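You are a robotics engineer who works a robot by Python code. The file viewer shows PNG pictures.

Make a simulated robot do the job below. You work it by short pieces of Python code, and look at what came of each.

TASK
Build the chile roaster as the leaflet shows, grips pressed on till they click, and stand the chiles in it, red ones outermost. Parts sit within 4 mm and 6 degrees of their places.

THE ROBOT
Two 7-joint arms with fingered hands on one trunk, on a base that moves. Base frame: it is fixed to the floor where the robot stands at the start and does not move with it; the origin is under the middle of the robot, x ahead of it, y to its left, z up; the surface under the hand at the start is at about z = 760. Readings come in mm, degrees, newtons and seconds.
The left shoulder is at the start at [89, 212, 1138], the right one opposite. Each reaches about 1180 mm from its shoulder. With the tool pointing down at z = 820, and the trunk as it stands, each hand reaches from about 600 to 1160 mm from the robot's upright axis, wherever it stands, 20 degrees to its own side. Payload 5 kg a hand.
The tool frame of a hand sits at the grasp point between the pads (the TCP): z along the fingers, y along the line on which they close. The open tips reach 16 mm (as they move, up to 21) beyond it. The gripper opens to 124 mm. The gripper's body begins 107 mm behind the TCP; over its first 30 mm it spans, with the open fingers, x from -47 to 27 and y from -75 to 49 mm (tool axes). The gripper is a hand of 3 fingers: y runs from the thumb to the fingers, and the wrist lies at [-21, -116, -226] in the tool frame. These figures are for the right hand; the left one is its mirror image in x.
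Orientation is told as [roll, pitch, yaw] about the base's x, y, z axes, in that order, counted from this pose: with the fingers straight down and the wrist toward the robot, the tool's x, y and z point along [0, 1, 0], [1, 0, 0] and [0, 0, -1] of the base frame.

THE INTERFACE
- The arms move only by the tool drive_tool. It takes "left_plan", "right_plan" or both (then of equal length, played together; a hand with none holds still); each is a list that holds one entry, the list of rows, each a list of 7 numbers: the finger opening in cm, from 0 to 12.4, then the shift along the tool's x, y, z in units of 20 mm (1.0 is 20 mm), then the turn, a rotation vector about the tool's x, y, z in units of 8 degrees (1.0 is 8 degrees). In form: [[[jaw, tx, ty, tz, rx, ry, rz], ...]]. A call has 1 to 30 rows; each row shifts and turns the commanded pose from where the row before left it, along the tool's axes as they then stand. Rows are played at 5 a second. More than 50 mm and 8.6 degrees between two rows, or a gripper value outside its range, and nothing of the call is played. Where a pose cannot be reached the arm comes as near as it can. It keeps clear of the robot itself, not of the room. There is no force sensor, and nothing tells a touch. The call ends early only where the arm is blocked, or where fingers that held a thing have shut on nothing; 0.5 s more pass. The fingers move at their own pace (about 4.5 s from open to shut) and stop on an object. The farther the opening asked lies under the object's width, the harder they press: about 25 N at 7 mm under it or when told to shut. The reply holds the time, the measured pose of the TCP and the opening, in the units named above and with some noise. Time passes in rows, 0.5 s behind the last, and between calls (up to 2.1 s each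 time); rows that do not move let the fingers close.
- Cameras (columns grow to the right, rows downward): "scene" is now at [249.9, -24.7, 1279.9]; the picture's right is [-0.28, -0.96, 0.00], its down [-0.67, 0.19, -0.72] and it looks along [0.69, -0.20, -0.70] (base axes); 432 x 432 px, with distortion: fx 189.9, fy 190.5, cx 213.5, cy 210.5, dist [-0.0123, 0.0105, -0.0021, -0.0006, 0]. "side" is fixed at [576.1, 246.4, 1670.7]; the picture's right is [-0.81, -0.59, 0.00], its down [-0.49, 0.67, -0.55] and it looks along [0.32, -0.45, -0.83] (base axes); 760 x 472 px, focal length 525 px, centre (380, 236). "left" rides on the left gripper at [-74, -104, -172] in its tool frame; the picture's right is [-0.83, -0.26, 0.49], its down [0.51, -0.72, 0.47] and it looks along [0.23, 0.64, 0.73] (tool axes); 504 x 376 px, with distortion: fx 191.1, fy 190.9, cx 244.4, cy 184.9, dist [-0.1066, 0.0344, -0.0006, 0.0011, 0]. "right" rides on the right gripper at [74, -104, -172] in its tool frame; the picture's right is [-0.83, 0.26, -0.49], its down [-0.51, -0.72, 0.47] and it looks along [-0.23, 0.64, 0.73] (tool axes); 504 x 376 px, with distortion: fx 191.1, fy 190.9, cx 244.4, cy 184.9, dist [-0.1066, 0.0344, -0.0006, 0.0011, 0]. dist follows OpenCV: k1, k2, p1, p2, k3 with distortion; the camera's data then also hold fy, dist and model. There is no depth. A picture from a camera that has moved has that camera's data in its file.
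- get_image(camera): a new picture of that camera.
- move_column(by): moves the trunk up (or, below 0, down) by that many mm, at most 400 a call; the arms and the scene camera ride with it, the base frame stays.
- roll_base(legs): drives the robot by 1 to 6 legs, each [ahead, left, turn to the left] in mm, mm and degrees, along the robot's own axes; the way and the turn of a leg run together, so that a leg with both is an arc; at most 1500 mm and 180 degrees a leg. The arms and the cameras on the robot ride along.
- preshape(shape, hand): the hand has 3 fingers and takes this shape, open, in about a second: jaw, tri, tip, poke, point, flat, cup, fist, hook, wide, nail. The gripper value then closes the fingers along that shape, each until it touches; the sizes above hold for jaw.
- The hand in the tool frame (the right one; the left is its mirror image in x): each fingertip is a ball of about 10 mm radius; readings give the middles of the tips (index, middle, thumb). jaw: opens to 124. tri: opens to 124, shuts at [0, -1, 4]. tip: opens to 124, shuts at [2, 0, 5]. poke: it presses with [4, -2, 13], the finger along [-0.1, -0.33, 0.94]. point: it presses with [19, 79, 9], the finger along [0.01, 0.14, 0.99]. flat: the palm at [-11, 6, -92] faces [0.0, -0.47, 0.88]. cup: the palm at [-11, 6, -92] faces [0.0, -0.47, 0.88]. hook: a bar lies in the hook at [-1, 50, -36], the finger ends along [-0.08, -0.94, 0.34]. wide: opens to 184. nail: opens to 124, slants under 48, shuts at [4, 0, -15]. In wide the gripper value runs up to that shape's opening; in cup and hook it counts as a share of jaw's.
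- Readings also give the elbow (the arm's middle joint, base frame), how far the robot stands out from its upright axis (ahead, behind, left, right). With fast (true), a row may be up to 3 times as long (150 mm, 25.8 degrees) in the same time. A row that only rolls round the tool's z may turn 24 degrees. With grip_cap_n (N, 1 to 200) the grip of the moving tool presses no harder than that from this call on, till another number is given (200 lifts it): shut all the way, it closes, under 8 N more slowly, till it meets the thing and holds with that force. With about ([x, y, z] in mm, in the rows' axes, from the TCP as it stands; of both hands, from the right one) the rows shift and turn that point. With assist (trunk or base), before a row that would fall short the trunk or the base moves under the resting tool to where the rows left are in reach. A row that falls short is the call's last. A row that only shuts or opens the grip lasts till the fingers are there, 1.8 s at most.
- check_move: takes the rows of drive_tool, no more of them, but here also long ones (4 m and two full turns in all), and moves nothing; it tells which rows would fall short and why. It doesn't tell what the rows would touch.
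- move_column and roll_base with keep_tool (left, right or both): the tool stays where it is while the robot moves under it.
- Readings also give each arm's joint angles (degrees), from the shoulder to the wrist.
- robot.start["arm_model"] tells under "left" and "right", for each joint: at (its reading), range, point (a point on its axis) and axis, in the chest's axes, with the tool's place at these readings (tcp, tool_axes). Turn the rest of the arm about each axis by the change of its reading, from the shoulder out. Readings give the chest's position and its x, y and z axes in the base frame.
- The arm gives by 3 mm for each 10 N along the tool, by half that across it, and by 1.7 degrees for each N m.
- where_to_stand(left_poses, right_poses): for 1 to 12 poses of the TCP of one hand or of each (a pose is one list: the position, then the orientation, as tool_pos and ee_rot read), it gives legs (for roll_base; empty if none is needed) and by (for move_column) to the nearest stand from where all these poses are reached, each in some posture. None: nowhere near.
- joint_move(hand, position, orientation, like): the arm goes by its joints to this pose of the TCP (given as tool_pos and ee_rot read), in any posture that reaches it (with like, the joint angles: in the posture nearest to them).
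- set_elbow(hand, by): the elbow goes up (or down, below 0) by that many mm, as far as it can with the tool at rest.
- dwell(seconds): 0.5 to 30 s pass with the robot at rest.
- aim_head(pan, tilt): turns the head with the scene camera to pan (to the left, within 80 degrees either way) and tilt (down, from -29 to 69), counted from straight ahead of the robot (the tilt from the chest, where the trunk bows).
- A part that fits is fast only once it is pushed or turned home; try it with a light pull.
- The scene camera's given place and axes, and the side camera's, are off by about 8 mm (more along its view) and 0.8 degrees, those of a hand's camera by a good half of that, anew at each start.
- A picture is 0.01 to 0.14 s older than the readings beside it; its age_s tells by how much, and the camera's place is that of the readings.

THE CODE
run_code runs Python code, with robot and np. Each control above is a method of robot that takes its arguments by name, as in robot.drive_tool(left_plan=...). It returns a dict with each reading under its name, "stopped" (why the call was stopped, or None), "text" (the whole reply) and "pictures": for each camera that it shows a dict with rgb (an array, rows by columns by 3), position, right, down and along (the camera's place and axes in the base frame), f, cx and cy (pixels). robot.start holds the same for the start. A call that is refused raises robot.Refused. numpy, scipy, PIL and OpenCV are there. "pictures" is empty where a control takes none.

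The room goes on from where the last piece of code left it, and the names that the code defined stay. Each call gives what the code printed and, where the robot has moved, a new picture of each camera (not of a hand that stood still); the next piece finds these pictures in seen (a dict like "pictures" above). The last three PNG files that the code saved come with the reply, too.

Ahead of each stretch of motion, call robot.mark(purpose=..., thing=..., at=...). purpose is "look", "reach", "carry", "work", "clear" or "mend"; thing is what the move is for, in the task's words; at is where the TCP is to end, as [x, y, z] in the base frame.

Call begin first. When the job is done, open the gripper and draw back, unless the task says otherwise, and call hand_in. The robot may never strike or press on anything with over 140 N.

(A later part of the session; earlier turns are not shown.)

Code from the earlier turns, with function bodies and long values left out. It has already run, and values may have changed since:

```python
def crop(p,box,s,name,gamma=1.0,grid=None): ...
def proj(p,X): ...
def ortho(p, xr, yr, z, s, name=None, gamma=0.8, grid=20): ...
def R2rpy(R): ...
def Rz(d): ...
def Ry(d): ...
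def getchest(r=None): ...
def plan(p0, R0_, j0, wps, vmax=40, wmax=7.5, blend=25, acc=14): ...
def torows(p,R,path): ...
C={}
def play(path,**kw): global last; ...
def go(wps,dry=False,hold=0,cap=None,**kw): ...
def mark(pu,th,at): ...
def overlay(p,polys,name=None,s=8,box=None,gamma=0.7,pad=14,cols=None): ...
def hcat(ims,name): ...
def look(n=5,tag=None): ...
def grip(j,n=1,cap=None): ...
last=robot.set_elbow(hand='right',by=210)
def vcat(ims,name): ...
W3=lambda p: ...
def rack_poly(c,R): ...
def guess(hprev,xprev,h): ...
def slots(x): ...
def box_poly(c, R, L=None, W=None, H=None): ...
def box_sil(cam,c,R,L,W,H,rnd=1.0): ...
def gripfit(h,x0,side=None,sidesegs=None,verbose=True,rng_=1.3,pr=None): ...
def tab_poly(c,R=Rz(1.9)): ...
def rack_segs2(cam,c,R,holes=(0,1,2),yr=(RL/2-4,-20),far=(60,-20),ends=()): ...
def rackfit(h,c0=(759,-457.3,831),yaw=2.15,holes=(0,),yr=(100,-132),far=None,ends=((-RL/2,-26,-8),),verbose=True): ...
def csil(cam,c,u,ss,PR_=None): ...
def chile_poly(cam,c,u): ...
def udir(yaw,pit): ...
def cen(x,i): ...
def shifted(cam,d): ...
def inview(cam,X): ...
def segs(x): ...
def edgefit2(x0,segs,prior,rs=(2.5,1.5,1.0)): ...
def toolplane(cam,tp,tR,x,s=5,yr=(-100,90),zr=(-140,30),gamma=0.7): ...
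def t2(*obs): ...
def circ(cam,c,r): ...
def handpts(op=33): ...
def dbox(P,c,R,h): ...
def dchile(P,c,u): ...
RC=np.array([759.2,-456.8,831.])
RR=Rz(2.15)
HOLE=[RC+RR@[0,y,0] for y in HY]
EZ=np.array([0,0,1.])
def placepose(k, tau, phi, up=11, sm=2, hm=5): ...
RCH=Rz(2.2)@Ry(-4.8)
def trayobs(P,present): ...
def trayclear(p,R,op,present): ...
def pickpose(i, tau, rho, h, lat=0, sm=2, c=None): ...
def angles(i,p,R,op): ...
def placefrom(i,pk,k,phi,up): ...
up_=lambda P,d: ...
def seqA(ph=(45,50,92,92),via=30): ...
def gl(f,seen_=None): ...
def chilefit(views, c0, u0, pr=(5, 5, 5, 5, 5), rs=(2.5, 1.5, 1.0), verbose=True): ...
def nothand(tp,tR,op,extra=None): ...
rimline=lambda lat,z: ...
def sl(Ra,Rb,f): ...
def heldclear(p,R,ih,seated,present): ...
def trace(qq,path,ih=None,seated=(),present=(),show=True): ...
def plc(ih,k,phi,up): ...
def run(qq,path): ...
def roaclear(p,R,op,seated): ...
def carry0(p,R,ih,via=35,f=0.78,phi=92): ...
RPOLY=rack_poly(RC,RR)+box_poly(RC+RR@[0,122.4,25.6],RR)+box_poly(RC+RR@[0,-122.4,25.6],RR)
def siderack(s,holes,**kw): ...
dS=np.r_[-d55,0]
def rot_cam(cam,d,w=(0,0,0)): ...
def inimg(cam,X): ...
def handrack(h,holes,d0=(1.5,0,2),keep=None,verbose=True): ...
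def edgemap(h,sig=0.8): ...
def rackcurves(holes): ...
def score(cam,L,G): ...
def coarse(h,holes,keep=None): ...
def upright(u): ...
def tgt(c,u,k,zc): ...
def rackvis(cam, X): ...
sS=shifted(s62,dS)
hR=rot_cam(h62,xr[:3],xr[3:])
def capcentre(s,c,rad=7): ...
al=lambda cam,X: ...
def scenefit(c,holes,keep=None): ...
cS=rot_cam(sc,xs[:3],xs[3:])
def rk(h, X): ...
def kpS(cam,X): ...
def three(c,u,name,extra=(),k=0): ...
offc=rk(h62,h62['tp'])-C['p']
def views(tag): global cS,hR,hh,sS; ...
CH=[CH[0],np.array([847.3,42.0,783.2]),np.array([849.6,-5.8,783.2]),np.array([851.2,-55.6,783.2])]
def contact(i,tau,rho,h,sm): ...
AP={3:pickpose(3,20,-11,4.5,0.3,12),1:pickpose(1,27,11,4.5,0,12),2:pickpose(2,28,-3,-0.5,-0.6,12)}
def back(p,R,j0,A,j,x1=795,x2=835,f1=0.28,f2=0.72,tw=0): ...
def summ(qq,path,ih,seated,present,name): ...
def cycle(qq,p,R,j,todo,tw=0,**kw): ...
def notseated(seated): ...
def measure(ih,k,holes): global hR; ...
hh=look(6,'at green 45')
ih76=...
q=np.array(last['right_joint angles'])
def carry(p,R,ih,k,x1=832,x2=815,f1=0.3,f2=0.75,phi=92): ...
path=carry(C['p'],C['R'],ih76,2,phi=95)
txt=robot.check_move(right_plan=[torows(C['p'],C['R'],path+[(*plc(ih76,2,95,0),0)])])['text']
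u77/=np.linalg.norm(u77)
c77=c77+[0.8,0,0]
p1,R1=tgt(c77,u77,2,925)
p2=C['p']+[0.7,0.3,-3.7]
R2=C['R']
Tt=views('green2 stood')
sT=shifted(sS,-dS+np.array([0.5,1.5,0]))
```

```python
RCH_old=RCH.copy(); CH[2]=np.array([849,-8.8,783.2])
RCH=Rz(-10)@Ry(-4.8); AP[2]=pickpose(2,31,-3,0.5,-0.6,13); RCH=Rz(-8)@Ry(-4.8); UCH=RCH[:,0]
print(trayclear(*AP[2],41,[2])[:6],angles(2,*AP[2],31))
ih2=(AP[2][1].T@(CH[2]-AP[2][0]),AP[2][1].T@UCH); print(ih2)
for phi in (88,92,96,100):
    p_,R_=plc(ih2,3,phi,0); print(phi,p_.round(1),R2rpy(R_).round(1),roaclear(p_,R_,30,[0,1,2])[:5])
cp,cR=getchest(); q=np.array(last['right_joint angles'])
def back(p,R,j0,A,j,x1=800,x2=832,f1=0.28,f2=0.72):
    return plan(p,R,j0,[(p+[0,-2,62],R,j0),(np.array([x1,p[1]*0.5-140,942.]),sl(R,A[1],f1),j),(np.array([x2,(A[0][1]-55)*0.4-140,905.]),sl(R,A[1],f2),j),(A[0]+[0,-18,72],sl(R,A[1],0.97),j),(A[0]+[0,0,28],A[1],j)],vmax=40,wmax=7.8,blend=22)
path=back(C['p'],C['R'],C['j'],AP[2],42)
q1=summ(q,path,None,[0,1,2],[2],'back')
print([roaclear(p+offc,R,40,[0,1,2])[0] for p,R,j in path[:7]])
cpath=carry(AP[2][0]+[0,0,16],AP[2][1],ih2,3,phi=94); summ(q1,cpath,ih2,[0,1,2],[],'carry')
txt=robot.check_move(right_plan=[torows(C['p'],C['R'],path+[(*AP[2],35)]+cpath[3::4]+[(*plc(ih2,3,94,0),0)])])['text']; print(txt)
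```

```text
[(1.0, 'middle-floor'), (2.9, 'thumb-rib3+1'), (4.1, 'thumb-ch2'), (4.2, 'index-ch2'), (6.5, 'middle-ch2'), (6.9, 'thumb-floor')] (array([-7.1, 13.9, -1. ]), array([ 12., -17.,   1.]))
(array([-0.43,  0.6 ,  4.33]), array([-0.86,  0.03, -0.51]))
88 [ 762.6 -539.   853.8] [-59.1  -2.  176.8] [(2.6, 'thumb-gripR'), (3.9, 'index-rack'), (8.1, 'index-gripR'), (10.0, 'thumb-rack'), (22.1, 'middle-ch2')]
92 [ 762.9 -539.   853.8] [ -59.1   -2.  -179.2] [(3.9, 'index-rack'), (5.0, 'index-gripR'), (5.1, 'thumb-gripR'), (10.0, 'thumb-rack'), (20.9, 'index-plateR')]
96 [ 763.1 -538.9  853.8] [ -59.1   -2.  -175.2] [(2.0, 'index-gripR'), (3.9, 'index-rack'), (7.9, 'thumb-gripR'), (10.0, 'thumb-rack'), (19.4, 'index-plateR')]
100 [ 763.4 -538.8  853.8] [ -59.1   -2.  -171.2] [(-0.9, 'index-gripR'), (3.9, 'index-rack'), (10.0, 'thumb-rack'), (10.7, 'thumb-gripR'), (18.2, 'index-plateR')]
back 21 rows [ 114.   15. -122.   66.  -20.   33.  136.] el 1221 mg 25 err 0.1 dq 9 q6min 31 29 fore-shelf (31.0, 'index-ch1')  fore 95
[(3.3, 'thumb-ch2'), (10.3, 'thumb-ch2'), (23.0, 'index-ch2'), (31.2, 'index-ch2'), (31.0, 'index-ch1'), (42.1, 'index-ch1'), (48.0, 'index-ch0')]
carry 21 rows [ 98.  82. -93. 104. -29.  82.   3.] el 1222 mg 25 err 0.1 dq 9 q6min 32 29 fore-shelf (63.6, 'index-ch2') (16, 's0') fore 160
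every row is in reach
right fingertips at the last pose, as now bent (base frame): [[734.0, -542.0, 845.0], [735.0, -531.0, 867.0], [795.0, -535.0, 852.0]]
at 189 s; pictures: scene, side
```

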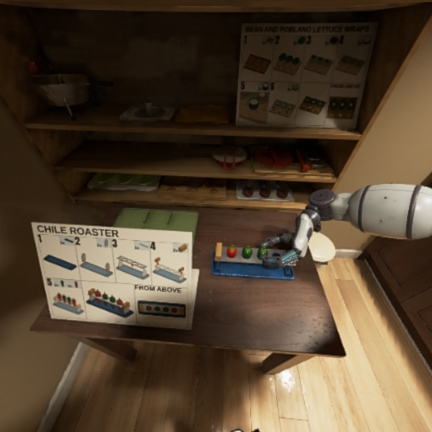

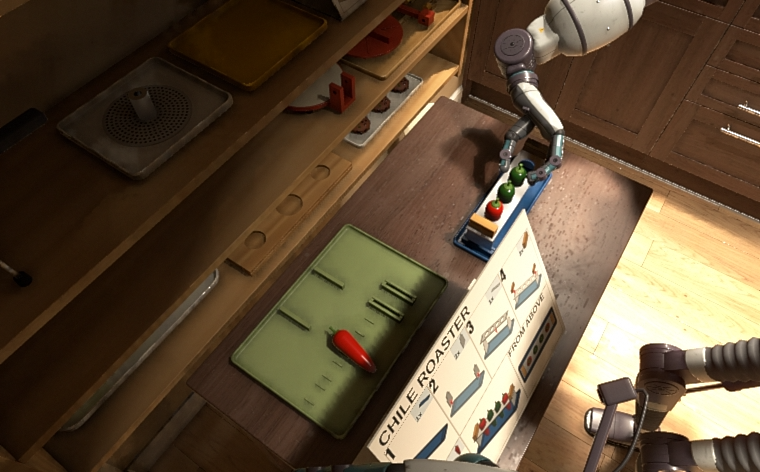

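```python
mark('reach','red chile',AP[2][0])
play(path)
Tt=views('above red -5'); h80=hh
kp=nothand(hh['tp'],hh['tR'],41)
F={2:chilefit([(hh,kp,0.5)],CH[2],UCH,pr=(4,4,0.1,0.3,3))}
Tt=np.array(hh['tips'])@hh['tR'].T+hh['tp']; print(Tt,(Tt-[0,0,28]-F[2][0])@RCH)
overlay(hh,chile_poly(hh,*F[2]),'t1.png',s=8,gamma=0.6)
overlay(cS,sum([chile_poly(cS,HOLE[k]*[1,1,0]+[0,0,850.3],EZ) for k in (0,1,2)],[])+RPOLY[:1]+RPOLY[7:],'t2.png',s=14,box=(205,232,305,284),gamma=0.6)
```

```text
t 193.8 stopped None pos [851.2 -11.5 814.1] rot [26.0, -2.7, 80.4] open 39.2 | meas-cmd [ 0.83 -1.64 -1.13] [-0.32 -0.14  0.14]
   q [114.5, 14.6, -124.1, 66.0, -17.8, 33.2, 134.3] elbow [779.9, -497.3, 1228.1] chest [ 216.  -398.5 1265.4] clear 27 fore-shelf tips [[8.6, 30.3, 4.9], [-15.6, 31.0, 3.9], [0.0, -31.8, 3.5]]
view 80 above red -5 tool [851.09 -11.5  813.8 ] [25.98 -2.73 80.43] minus cmd [ 0.72 -1.64 -1.43]
chile [849.1  -8.6 783.2] u [ 0.99 -0.13  0.08] tip [765.2   2.8 776.1] d [ 0.1  0.2 -0.  -0.  -0.3] sd [0.7 0.5 0.1 0.3 0.5] n 19 med 0.2
[[846.38  20.02 814.61]
 [868.46  17.47 804.95]
 [844.32 -42.42 809.15]] [[ -6.39  27.98   3.96]
 [ 14.94  28.53  -7.52]
 [ -0.22 -34.14  -2.04]]
at 194 s; pictures: scene, right, side, t1.png, t2.png
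```

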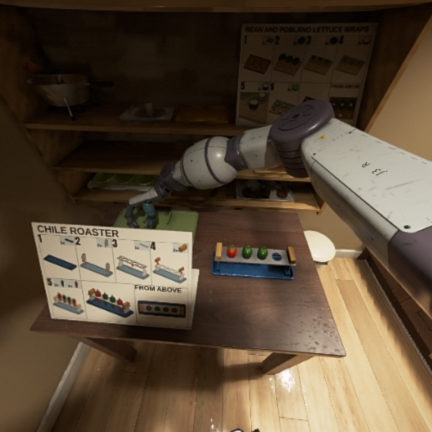

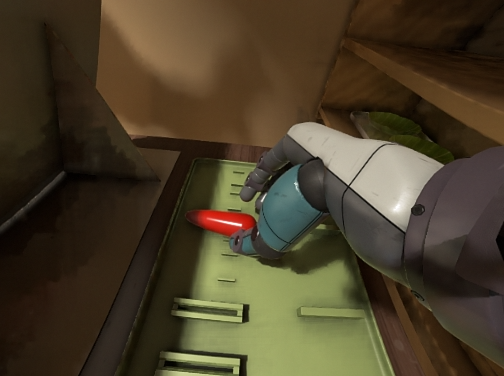

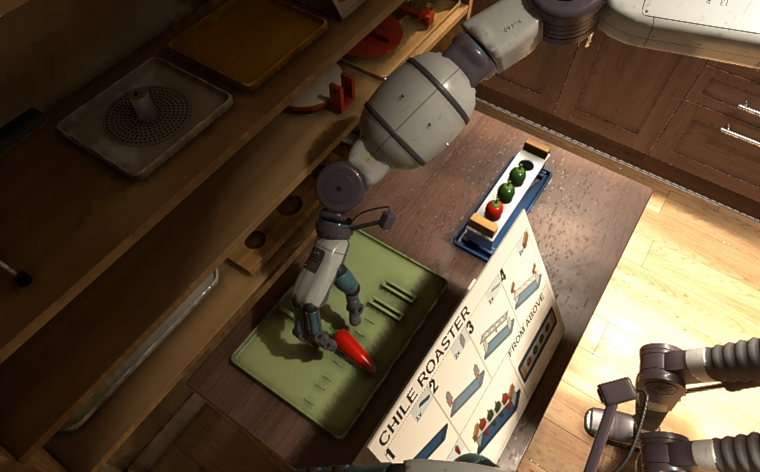

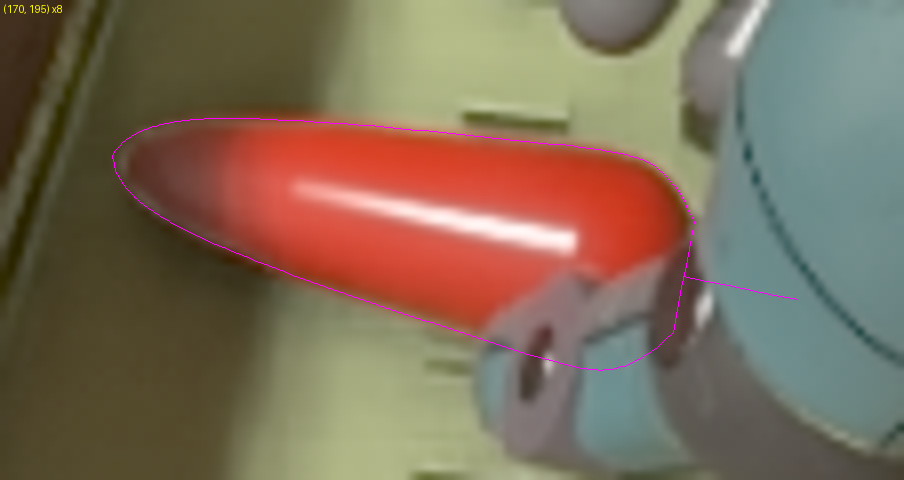

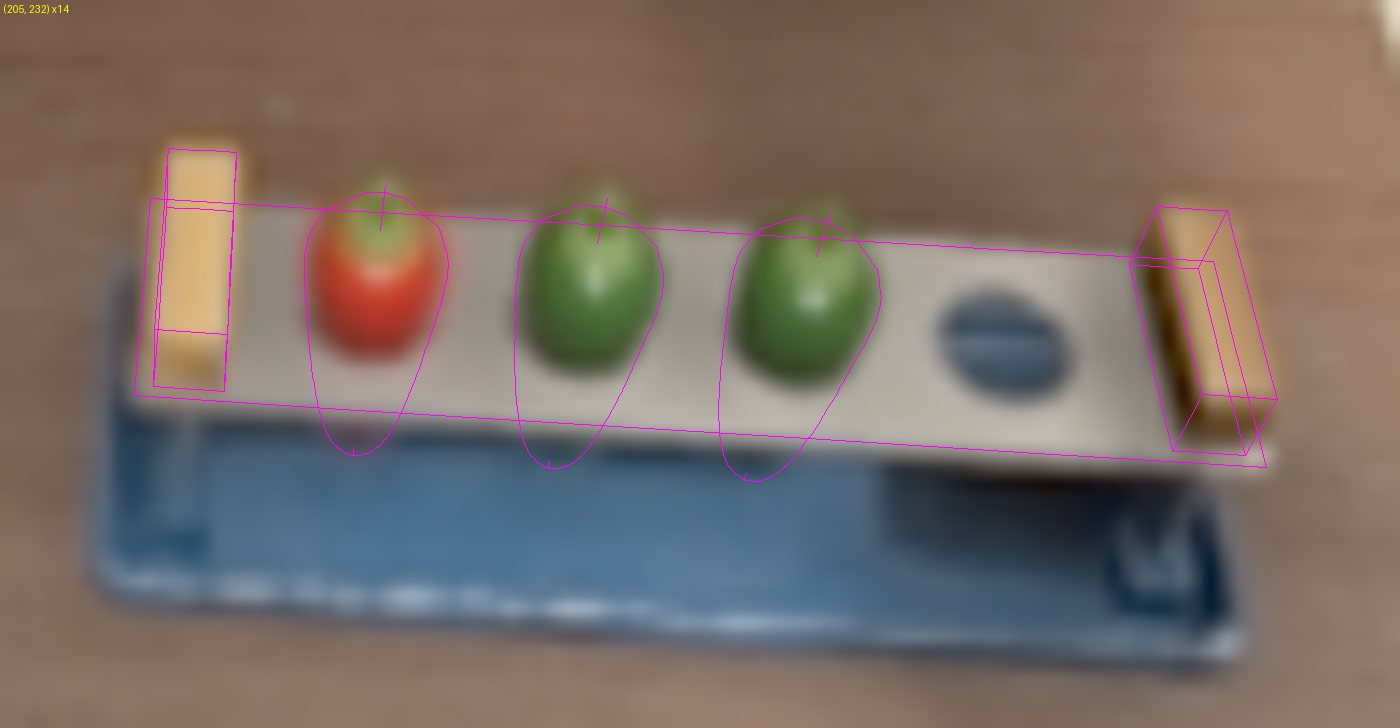

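```python
g=AP[2][0]+RCH@[-0.5,2.6,0]+[0,0,0.3]
go([(g+[0,0,12],AP[2][1],42),(g,AP[2][1],42)],vmax=14,blend=5)
grip(0,2,cap=7)
h81=look(6,'red2 gripped'); kp=nothand(h81['tp'],h81['tR'],29)
c_,u_=chilefit([(h81,kp,0.5)],F[2][0],F[2][1],pr=(4,4,0.1,0.3,3))
Tt=np.array(h81['tips'])@h81['tR'].T+h81['tp']; print((Tt-c_)@Rz(np.degrees(u_[1])+8)@RCH)
ih81=(h81['tR'].T@(c_-h81['tp']),h81['tR'].T@u_); print(ih81)
if 22<last['right_opening']<34:
    mark('carry','red chile',plc(ih81,3,92,0)[0])
    go([(C['p']+[-1,0,16],C['R'],0)],vmax=8)
    views('red2 lifted'); h82=hh; kp=nothand(h82['tp'],h82['tR'],28); sT=shifted(sS,-dS+np.array([0.5,1.5,0]))
    c82,u82=chilefit([(h82,kp,0.5),(sT,kp,0.4)],h82['tp']+h82['tR']@ih81[0],h82['tR']@ih81[1],pr=(1.5,1.5,1.5,5,5))
    ih82=(h82['tR'].T@(c82-h82['tp']),h82['tR'].T@u82); print(ih82)
    hcat([overlay(h,chile_poly(h,h['tp']+h['tR']@ih81[0],h['tR']@ih81[1]),None,s=6,box=(170,165,280,265),gamma=0.6) for h in (h81,h82)]+[overlay(sT,chile_poly(sT,c82,u82),None,s=7,gamma=0.5)],'t1.png')
    for phi in (88,92,96,100):
        p_,R_=plc(ih82,3,phi,0); print(phi,p_.round(1),R2rpy(R_).round(1),roaclear(p_,R_,30,[0,1,2])[:5])
```

```text
t 194.8 stopped None pos [850.6 -10.4 786.6] rot [25.9, -2.8, 80.5] open 39.1 | meas-cmd [ 0.37 -3.19 -0.89] [-0.24 -0.26  0.23]
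   q [111.8, 13.6, -123.6, 63.3, -17.9, 33.3, 132.6] elbow [776.2, -491.4, 1202.7] chest [ 216.2 -398.8 1265.4] clear 27 fore-shelf tips [[8.6, 30.3, 4.9], [-15.6, 31.0, 3.9], [0.0, -31.8, 3.5]]
t 196.3 stopped None pos [850.6 -10.4 786.5] rot [25.9, -2.8, 80.4] open 29.1 | meas-cmd [ 0.37 -3.19 -0.99] [-0.24 -0.26  0.13]
   q [111.8, 13.6, -123.6, 63.3, -17.9, 33.3, 132.7] elbow [776.2, -491.4, 1202.7] chest [ 216.2 -398.5 1265.4] clear 27 fore-shelf tips [[8.1, 23.9, 5.2], [-14.7, 18.9, 4.4], [0.1, -26.1, 3.2]]
view 81 red2 gripped tool [850.62  -9.47 786.55] [25.9  -2.83 80.35] minus cmd [ 0.39 -2.26 -0.94]
chile [848.7  -6.2 783.2] u [ 0.99 -0.11  0.09] tip [764.5   3.  775.9] d [-0.4  2.4 -0.   0.  -1.5] sd [0.6 0.4 0.1 0.3 0.5] n 20 med 0.21
[[ -5.52  21.41   3.87]
 [ 14.17  15.63  -7.29]
 [ -0.82 -28.84  -0.71]]
(array([0.69, 2.73, 4.21]), array([-0.86,  0.06, -0.51]))
t 197.4 stopped None pos [850.8  -7.9 802.7] rot [25.9, -2.8, 80.4] open 28.5 | meas-cmd [ 1.57 -0.69 -0.79] [-0.24 -0.26  0.13]
   q [113.4, 14.1, -124.0, 65.0, -17.9, 33.0, 133.7] elbow [779.0, -495.3, 1217.3] chest [ 216.1 -398.7 1265.4] clear 29 fore-shelf tips [[8.8, 24.1, 4.5], [-14.7, 18.9, 4.4], [0.1, -26.1, 3.2]]
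view 82 red2 lifted tool [850.26  -8.58 802.62] [25.9  -2.86 80.37] minus cmd [ 1.03 -1.37 -0.87]
chile [847.4  -7.9 803.3] u [ 0.98 -0.13  0.18] tip [764.5   2.9 788.3] d [-0.9 -2.6  4.1  5.4  0.9] sd [0.5 0.4 0.8 0.9 0.4] n 36 med 0.4
(array([2.91, 0.2 , 0.63]), array([-0.81,  0.05, -0.59]))
88 [ 762.5 -533.9  854.7] [-54.   -2.6 176.1] [(5.1, 'index-rack'), (6.4, 'thumb-gripR'), (10.4, 'thumb-rack'), (11.8, 'index-gripR'), (16.7, 'middle-ch2')]
92 [ 762.5 -533.8  854.7] [ -54.    -2.6 -179.9] [(5.1, 'index-rack'), (8.8, 'thumb-gripR'), (8.9, 'index-gripR'), (10.4, 'thumb-rack'), (18.5, 'middle-ch2')]
96 [ 762.4 -533.8  854.7] [ -54.    -2.6 -175.9] [(5.1, 'index-rack'), (6.0, 'index-gripR'), (10.4, 'thumb-rack'), (11.4, 'thumb-gripR'), (20.4, 'middle-ch2')]
100 [ 762.3 -533.8  854.7] [ -54.    -2.6 -171.9] [(3.2, 'index-gripR'), (5.1, 'index-rack'), (10.4, 'thumb-rack'), (14.1, 'thumb-gripR'), (22.3, 'middle-ch2')]
at 197 s; pictures: scene, right, side, t1.png
```

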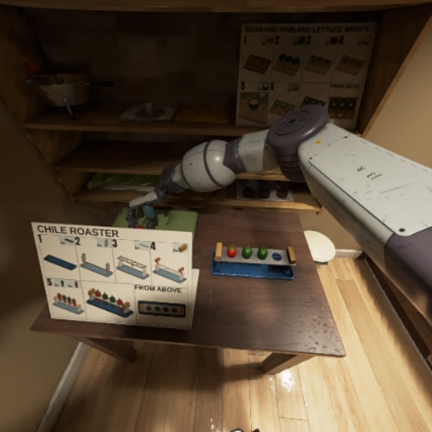

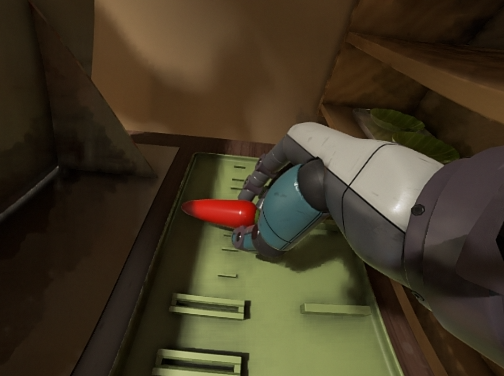

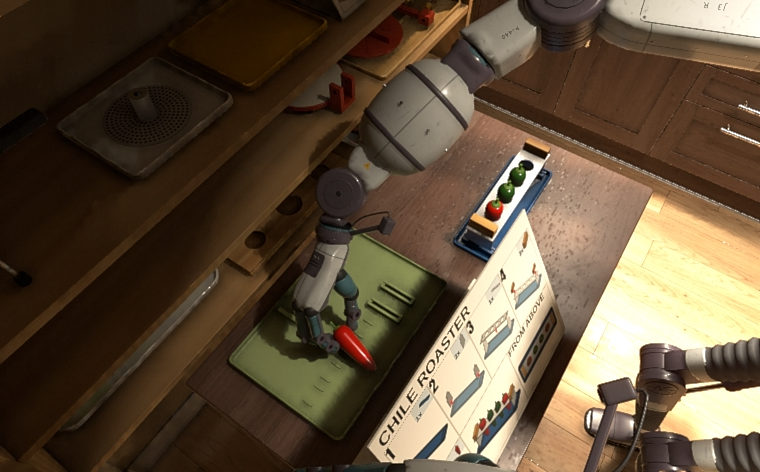

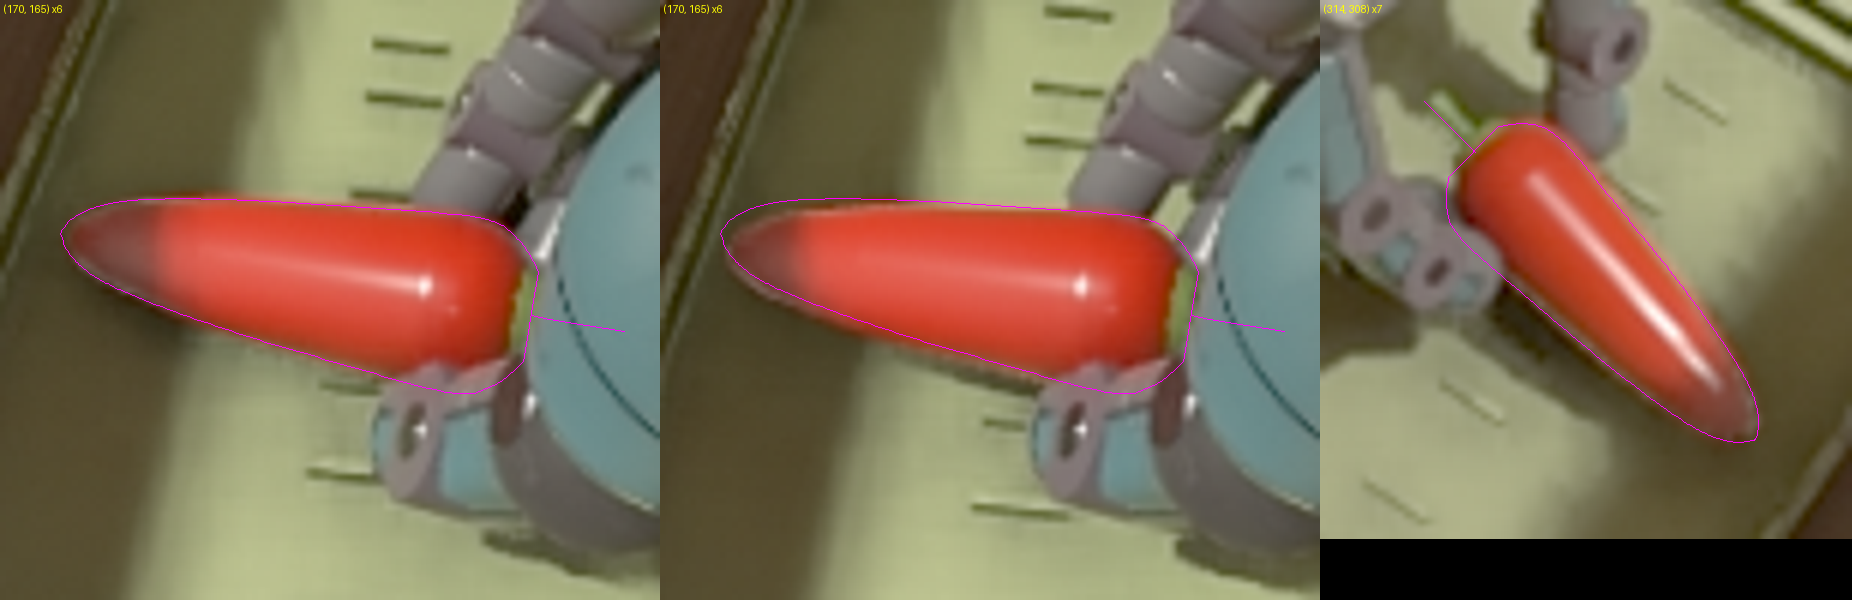

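```python
cp,cR=getchest(); q=np.array(last['right_joint angles'])
path=carry(C['p'],C['R'],ih82,3,x1=835,x2=822,phi=92); q1=summ(q,path,ih82,[0,1,2],[],'carry')
txt=robot.check_move(right_plan=[torows(C['p'],C['R'],path+[(*plc(ih82,3,92,0),0)])])['text']; print(txt)
if txt.startswith('every') and min(heldclear(p,R,ih82,[0,1,2],[])[0] for p,R,j in path)>=17:
    play(path)
    Tt=views('red above hole 4'); h83=hh
    def notgrip(cam,X):
        Q=X+np.linspace(0,1,80)[:,None]*(cam['position']-X); return dbox(Q,RC+RR@[0,-122.4,12.8],RR,[26.3,8.6,12.8]).min()>2
    kp=nothand(hh['tp'],hh['tR'],28,notseated(range(3)))
    c83,u83=chilefit([(hR,kp,0.5),(sS,kp,0.4),(cS,kp,0.35)],rk(hh,hh['tp']+hh['tR']@ih82[0]),hh['tR']@ih82[1],rs=(2.0,1.3,1.0))
    c,u=c83,u83; a=proj(cS,c-30*u).astype(int); b=proj(sS,c-30*u).astype(int)
    hcat([overlay(cS,chile_poly(cS,c,u)+RPOLY[:7],None,s=14,box=(a[0]-20,a[1]-22,a[0]+20,a[1]+28),gamma=0.6),overlay(sS,chile_poly(sS,c,u)+RPOLY[:7],None,s=10,box=(b[0]-30,b[1]-30,b[0]+26,b[1]+40),gamma=0.6),overlay(hR,chile_poly(hR,c,u)+RPOLY,None,s=5,box=(130,130,273,270),gamma=0.5)],'t1.png')
    print('hole',HOLE[3],'off',c[:2]-HOLE[3][:2],'tilt',np.degrees(u[:2]))
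```

```text
carry 21 rows [104.  82. -98. 106. -32.  79.  10.] el 1230 mg 23 err 0.1 dq 8 q6min 32 30 fore-shelf (60.6, 'index-ch2') (19, 'rack') fore 162
every row is in reach
right fingertips at the last pose, as now bent (base frame): [[740.0, -537.0, 846.0], [746.0, -523.0, 866.0], [790.0, -533.0, 853.0]]
t 201.8 stopped None pos [ 765.3 -534.   939. ] rot [-54.0, -2.6, -180.1] open 28.4 | meas-cmd [ 2.84 -0.16  0.29] [-0.02 -0.04 -0.18]
   q [101.4, 81.9, -95.5, 106.0, -31.9, 79.2, 10.6] elbow [578.0, -985.0, 1229.4] chest [ 216.4 -398.3 1265. ] clear 101 fore-shelf tips [[8.0, 23.0, 4.6], [-14.7, 18.9, 4.4], [0.1, -26.1, 3.2]]
view 83 red above hole 4 tool [ 765.3  -533.7   938.92] [-53.99  -2.64 179.97] minus cmd [2.84 0.14 0.2 ]
chile [ 766.1 -534.8  938.5] u [ 0.04 -0.02  1.  ] tip [ 762.7 -533.2  853.6] d [ 2.1 -1.9  0.3 -2.3  0.9] sd [0.6 0.9 0.5 0.6 0.8] n 47 med 0.57
hole [ 762.14 -535.04  831.  ] off [3.92 0.25] tilt [ 2.23 -1.06]
at 202 s; pictures: scene, right, side, t1.png
```

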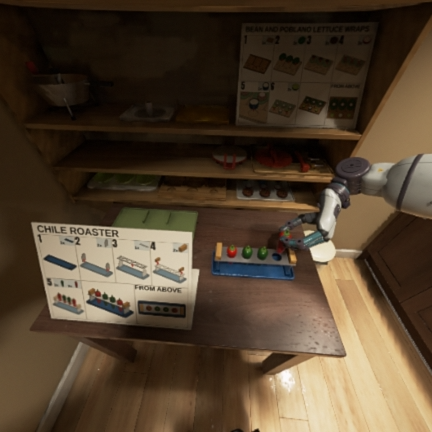

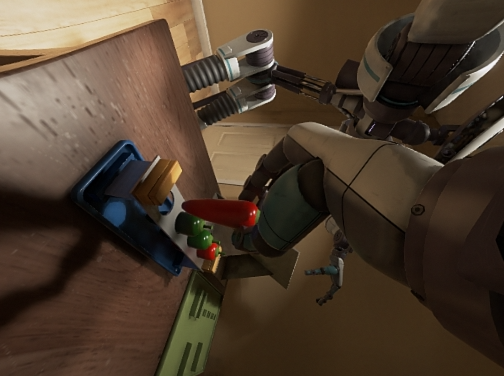

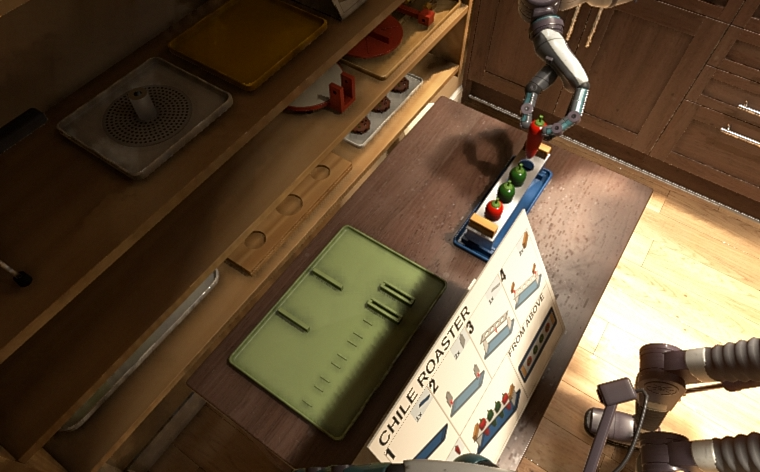

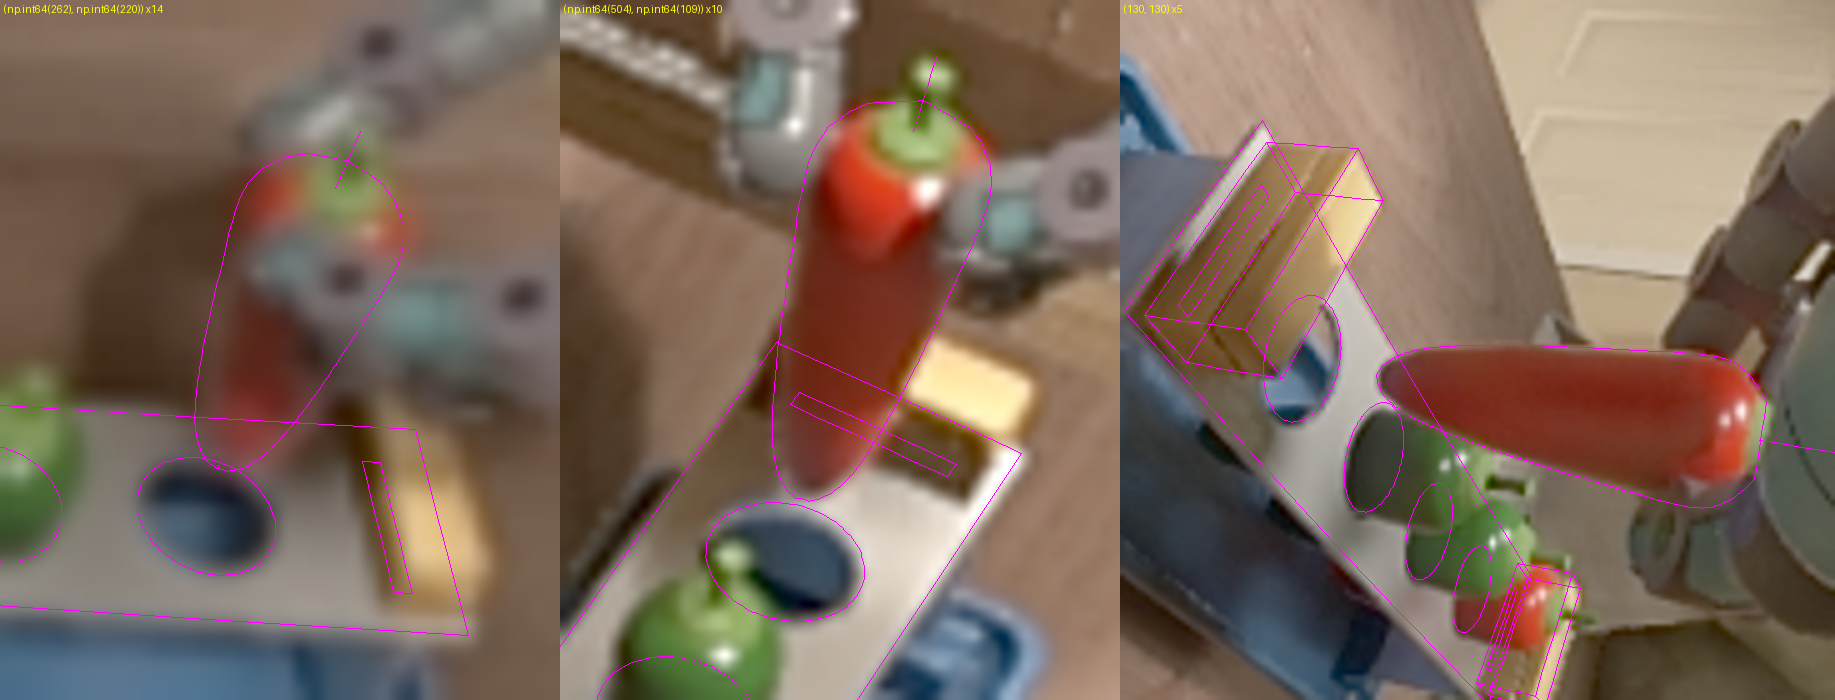

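```python
c_=c83+[0.3,-1.0,0]
p1,R1=tgt(c_,u83,3,922); p2,R2=tgt(c_,u83,3,856)
print(p2,roaclear(p2+[2,0,1.5],R2,30,[0,1,2])[:5])
if roaclear(p2+[2,0,1.5],R2,30,[0,1,2])[0][0]>4:
    go([(p1,R1,0),(p2,R2,0)],vmax=16,blend=8)
    Tt=views('red in hole 4'); print(Tt)
    three(HOLE[3]*[1,1,0]+[0,0,854.5],EZ,'t1.png',k=3)
    overlay(hR,chile_poly(hR,HOLE[3]*[1,1,0]+[0,0,854.5],EZ)+sum([chile_poly(hR,HOLE[k]*[1,1,0]+[0,0,850.3],EZ) for k in (0,1,2)],[])+RPOLY,'t2.png',s=7,box=(150,130,300,280),gamma=0.5)
```

```text
[ 758.24 -533.09  856.02] [(6.9, 'index-rack'), (10.9, 'thumb-gripR'), (11.9, 'index-gripR'), (14.1, 'thumb-rack'), (19.6, 'middle-ch2')]
t 203.8 stopped None pos [ 759.6 -534.4  857.3] rot [-52.7, -0.4, -179.9] open 28.4 | meas-cmd [ 1.36 -1.31  1.28] [-0.25 -0.01  0.05]
   q [98.5, 79.0, -101.2, 103.5, -34.8, 73.3, 3.5] elbow [594.1, -972.4, 1210.8] chest [ 216.2 -398.6 1265. ] clear 99 wrist-roaster tips [[8.0, 23.0, 4.6], [-14.7, 18.9, 4.4], [0.1, -26.1, 3.2]]
view 84 red in hole 4 tool [ 758.99 -533.99  856.48] [ -52.73   -0.45 -179.85] minus cmd [ 0.74 -0.9   0.46]
[[ 734.96 -533.08  849.44]
 [ 739.18 -519.5   867.61]
 [ 784.1  -529.51  856.32]]
at 204 s; pictures: scene, right, side, t1.png, t2.png
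```

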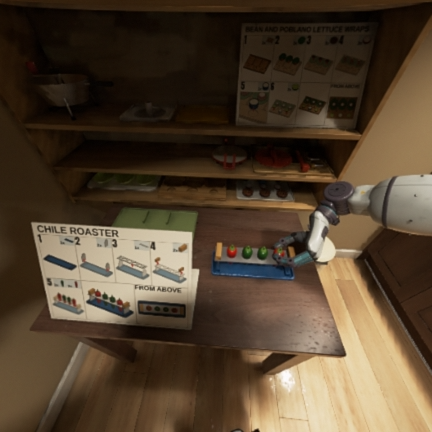

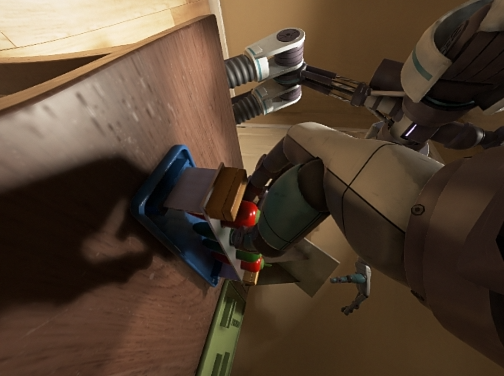

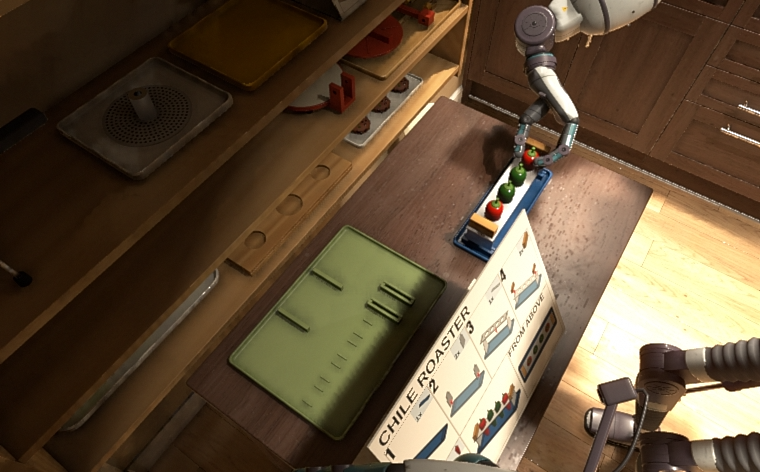

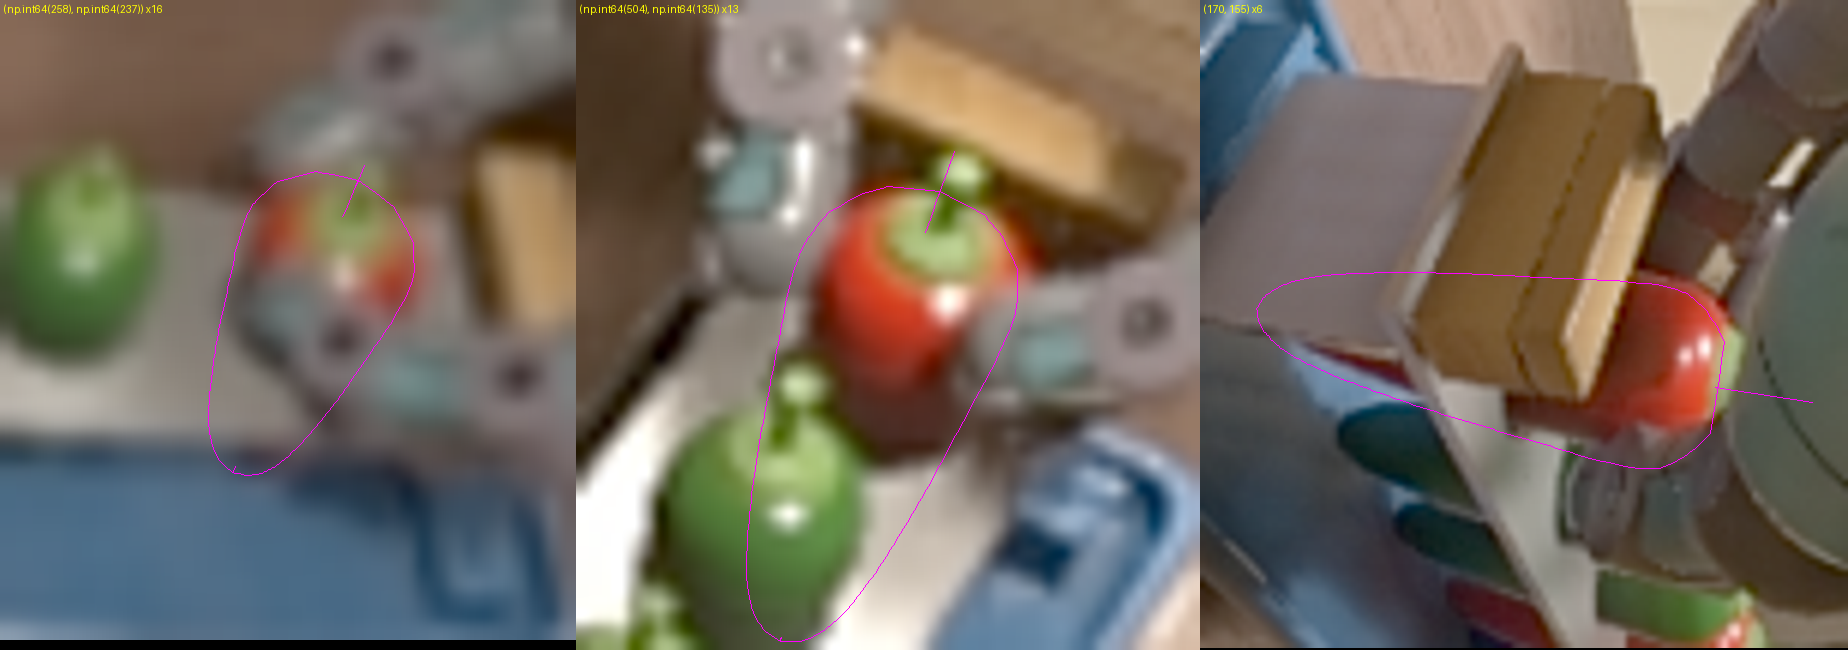

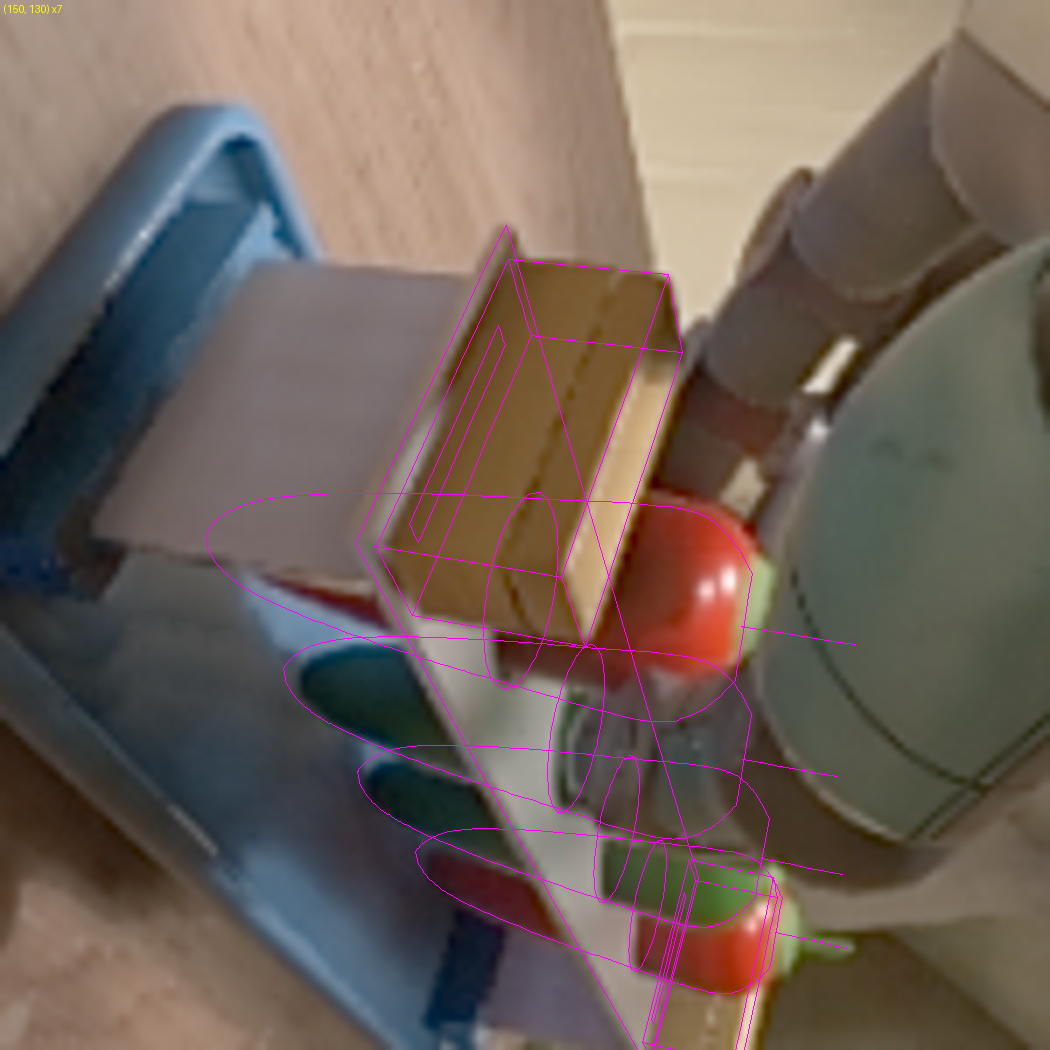

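```python
p2=C['p']+[1.8,0.5,-5.0]; R2=C['R']
go([(C['p']+[1.8,0.5,-1.8],R2,0),(p2,R2,0)],vmax=3,blend=1)
mark('clear','red chile',p2+[0,-4,62])
play([(p2,R2,34),(p2,R2,43)])
Tt=views('red2 stood'); print(Tt)
three(HOLE[3]*[1,1,0]+[0,0,850.3],EZ,'t1.png',k=3)
```

```text
t 204.5 stopped None pos [ 761.5 -534.   852.7] rot [-52.8, -0.5, -179.8] open 28.4 | meas-cmd [ 1.46 -1.41  1.68] [-0.15  0.09  0.15]
   q [98.1, 78.5, -101.2, 102.7, -34.7, 73.3, 3.0] elbow [595.6, -968.5, 1209.7] chest [ 216.4 -398.6 1265. ] clear 96 wrist-roaster tips [[8.0, 23.0, 4.6], [-14.7, 18.9, 4.4], [-0.8, -25.9, 3.7]]
t 205.9 stopped None pos [ 761.3 -534.3  852.2] rot [-52.7, -0.4, -179.9] open 42.9 | meas-cmd [ 1.26 -1.71  1.18] [-0.25 -0.01  0.05]
   q [98.1, 78.5, -101.2, 102.8, -34.7, 73.2, 3.1] elbow [595.6, -968.5, 1209.7] chest [ 216.3 -398.6 1265. ] clear 95 wrist-roaster tips [[8.3, 30.5, 5.0], [-14.9, 30.4, 5.1], [0.1, -32.0, 2.8]]
view 85 red2 stood tool [ 761.74 -534.54  851.02] [ -52.69   -0.4  -179.87] minus cmd [ 1.69 -1.95  0.  ]
[[ 730.21 -533.47  843.52]
 [ 730.43 -519.33  861.91]
 [ 792.75 -530.4   851.1 ]]
at 206 s; pictures: scene, right, side, t1.png
```

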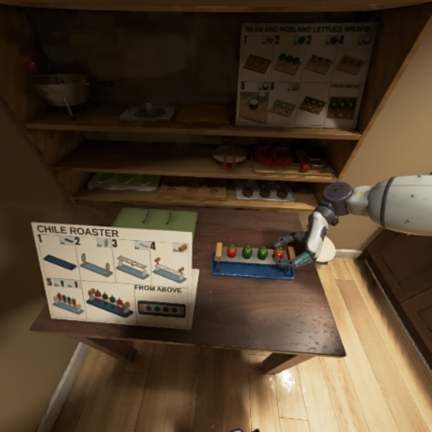

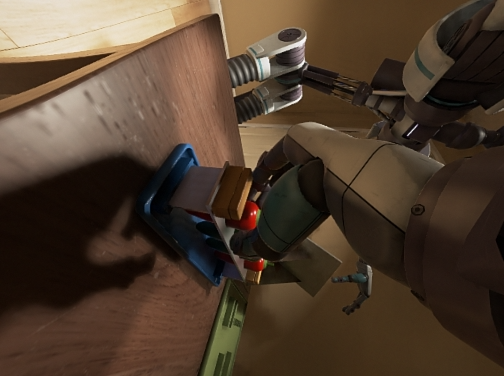

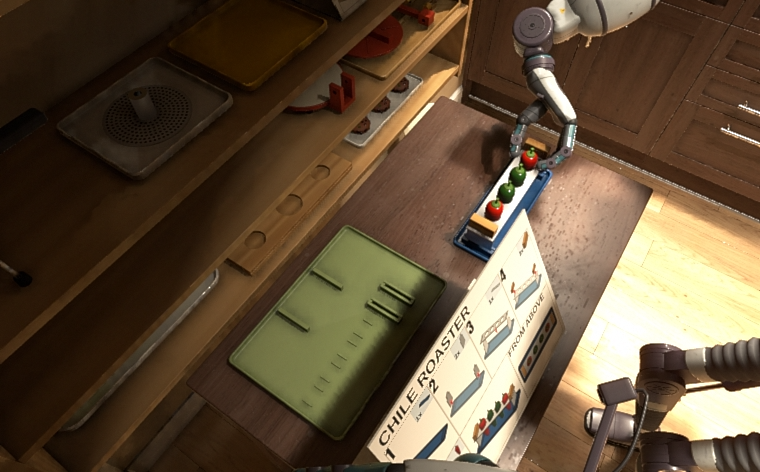

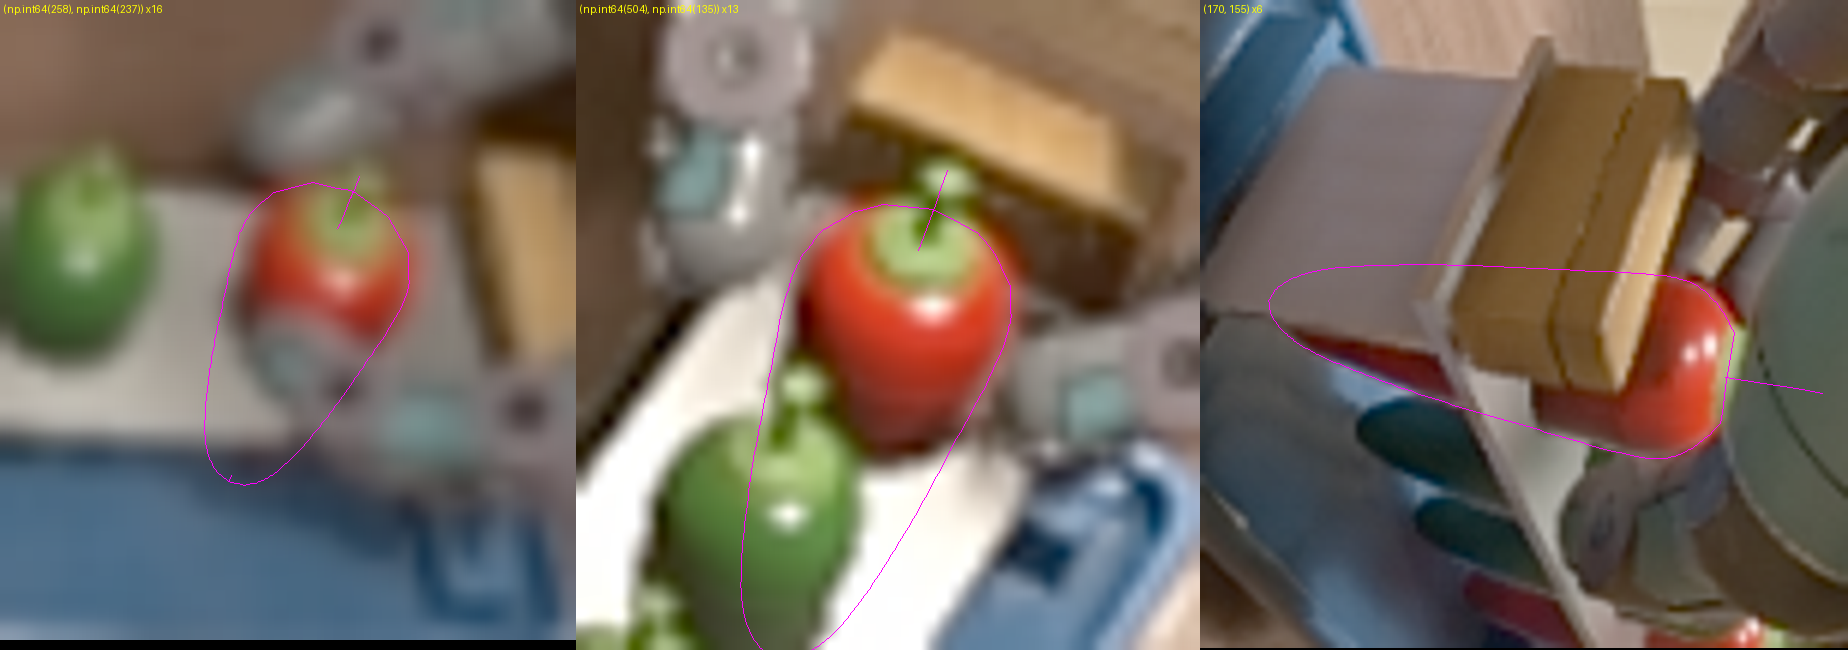

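```python
endp=C['p']+[25,5,150]
wps=[(C['p']+[0,-3,66],C['R'],60),(endp,C['R'],80)]
cp,cR=getchest(); q=np.array(last['right_joint angles'])
path=plan(C['p'],C['R'],C['j'],wps,vmax=30,blend=20); summ(q,path,None,[0,1,2,3],[],'away')
print([roaclear(p+[0,0,2],R,43,[0,1,2,3])[0] for p,R,j in path])
mark('clear','chile roaster',endp)
play(path)
Tt=views('final')
ALL=lambda cam:sum([chile_poly(cam,HOLE[k]*[1,1,0]+[0,0,850.5],EZ) for k in range(4)],[])+RPOLY[:1]+RPOLY[7:]
vcat([crop(cS,(205,232,305,284),14,None,0.6),overlay(cS,ALL(cS),None,s=14,box=(205,232,305,284),gamma=0.6)],'t1.png')
hcat([crop(sS,(445,130,560,265),8,None,0.6),overlay(sS,ALL(sS),None,s=8,box=(445,130,560,265),gamma=0.6)],'t2.png')
overlay(hR,ALL(hR),'t3.png',s=6,pad=45,gamma=0.5)
```

```text
away 8 rows [108.  82. -94. 107. -32.  82.  17.] el 1240 mg 33 err 0.1 dq 2 q6min 73 86 fore-shelf (40.2, 'index-ch3')  fore 126
[(3.2, 'thumb-ch3'), (11.2, 'index-ch3'), (21.9, 'thumb-ch3'), (34.8, 'index-ch3'), (52.9, 'index-ch3'), (74.7, 'index-ch3'), (92.1, 'index-ch3'), (98.8, 'index-ch3')]
t 208.0 stopped None pos [ 787.1 -527.5 1001.9] rot [-52.6, -0.4, -180.0] open 79.2 | meas-cmd [2.06 0.09 0.88] [-0.35 -0.01 -0.05]
   q [109.5, 81.7, -95.6, 106.1, -32.0, 82.2, 16.7] elbow [580.0, -983.8, 1244.7] chest [ 216.2 -398.6 1265.4] clear 83 fore-shelf tips [[8.7, 49.4, 5.7], [-16.3, 48.8, 5.4], [0.4, -50.0, 4.4]]
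view 86 final tool [ 786.76 -528.65 1000.8 ] [ -52.6    -0.43 -179.95] minus cmd [ 1.71 -1.06 -0.22]
at 208 s; pictures: scene, right, side, t1.png, t2.png, t3.png
```

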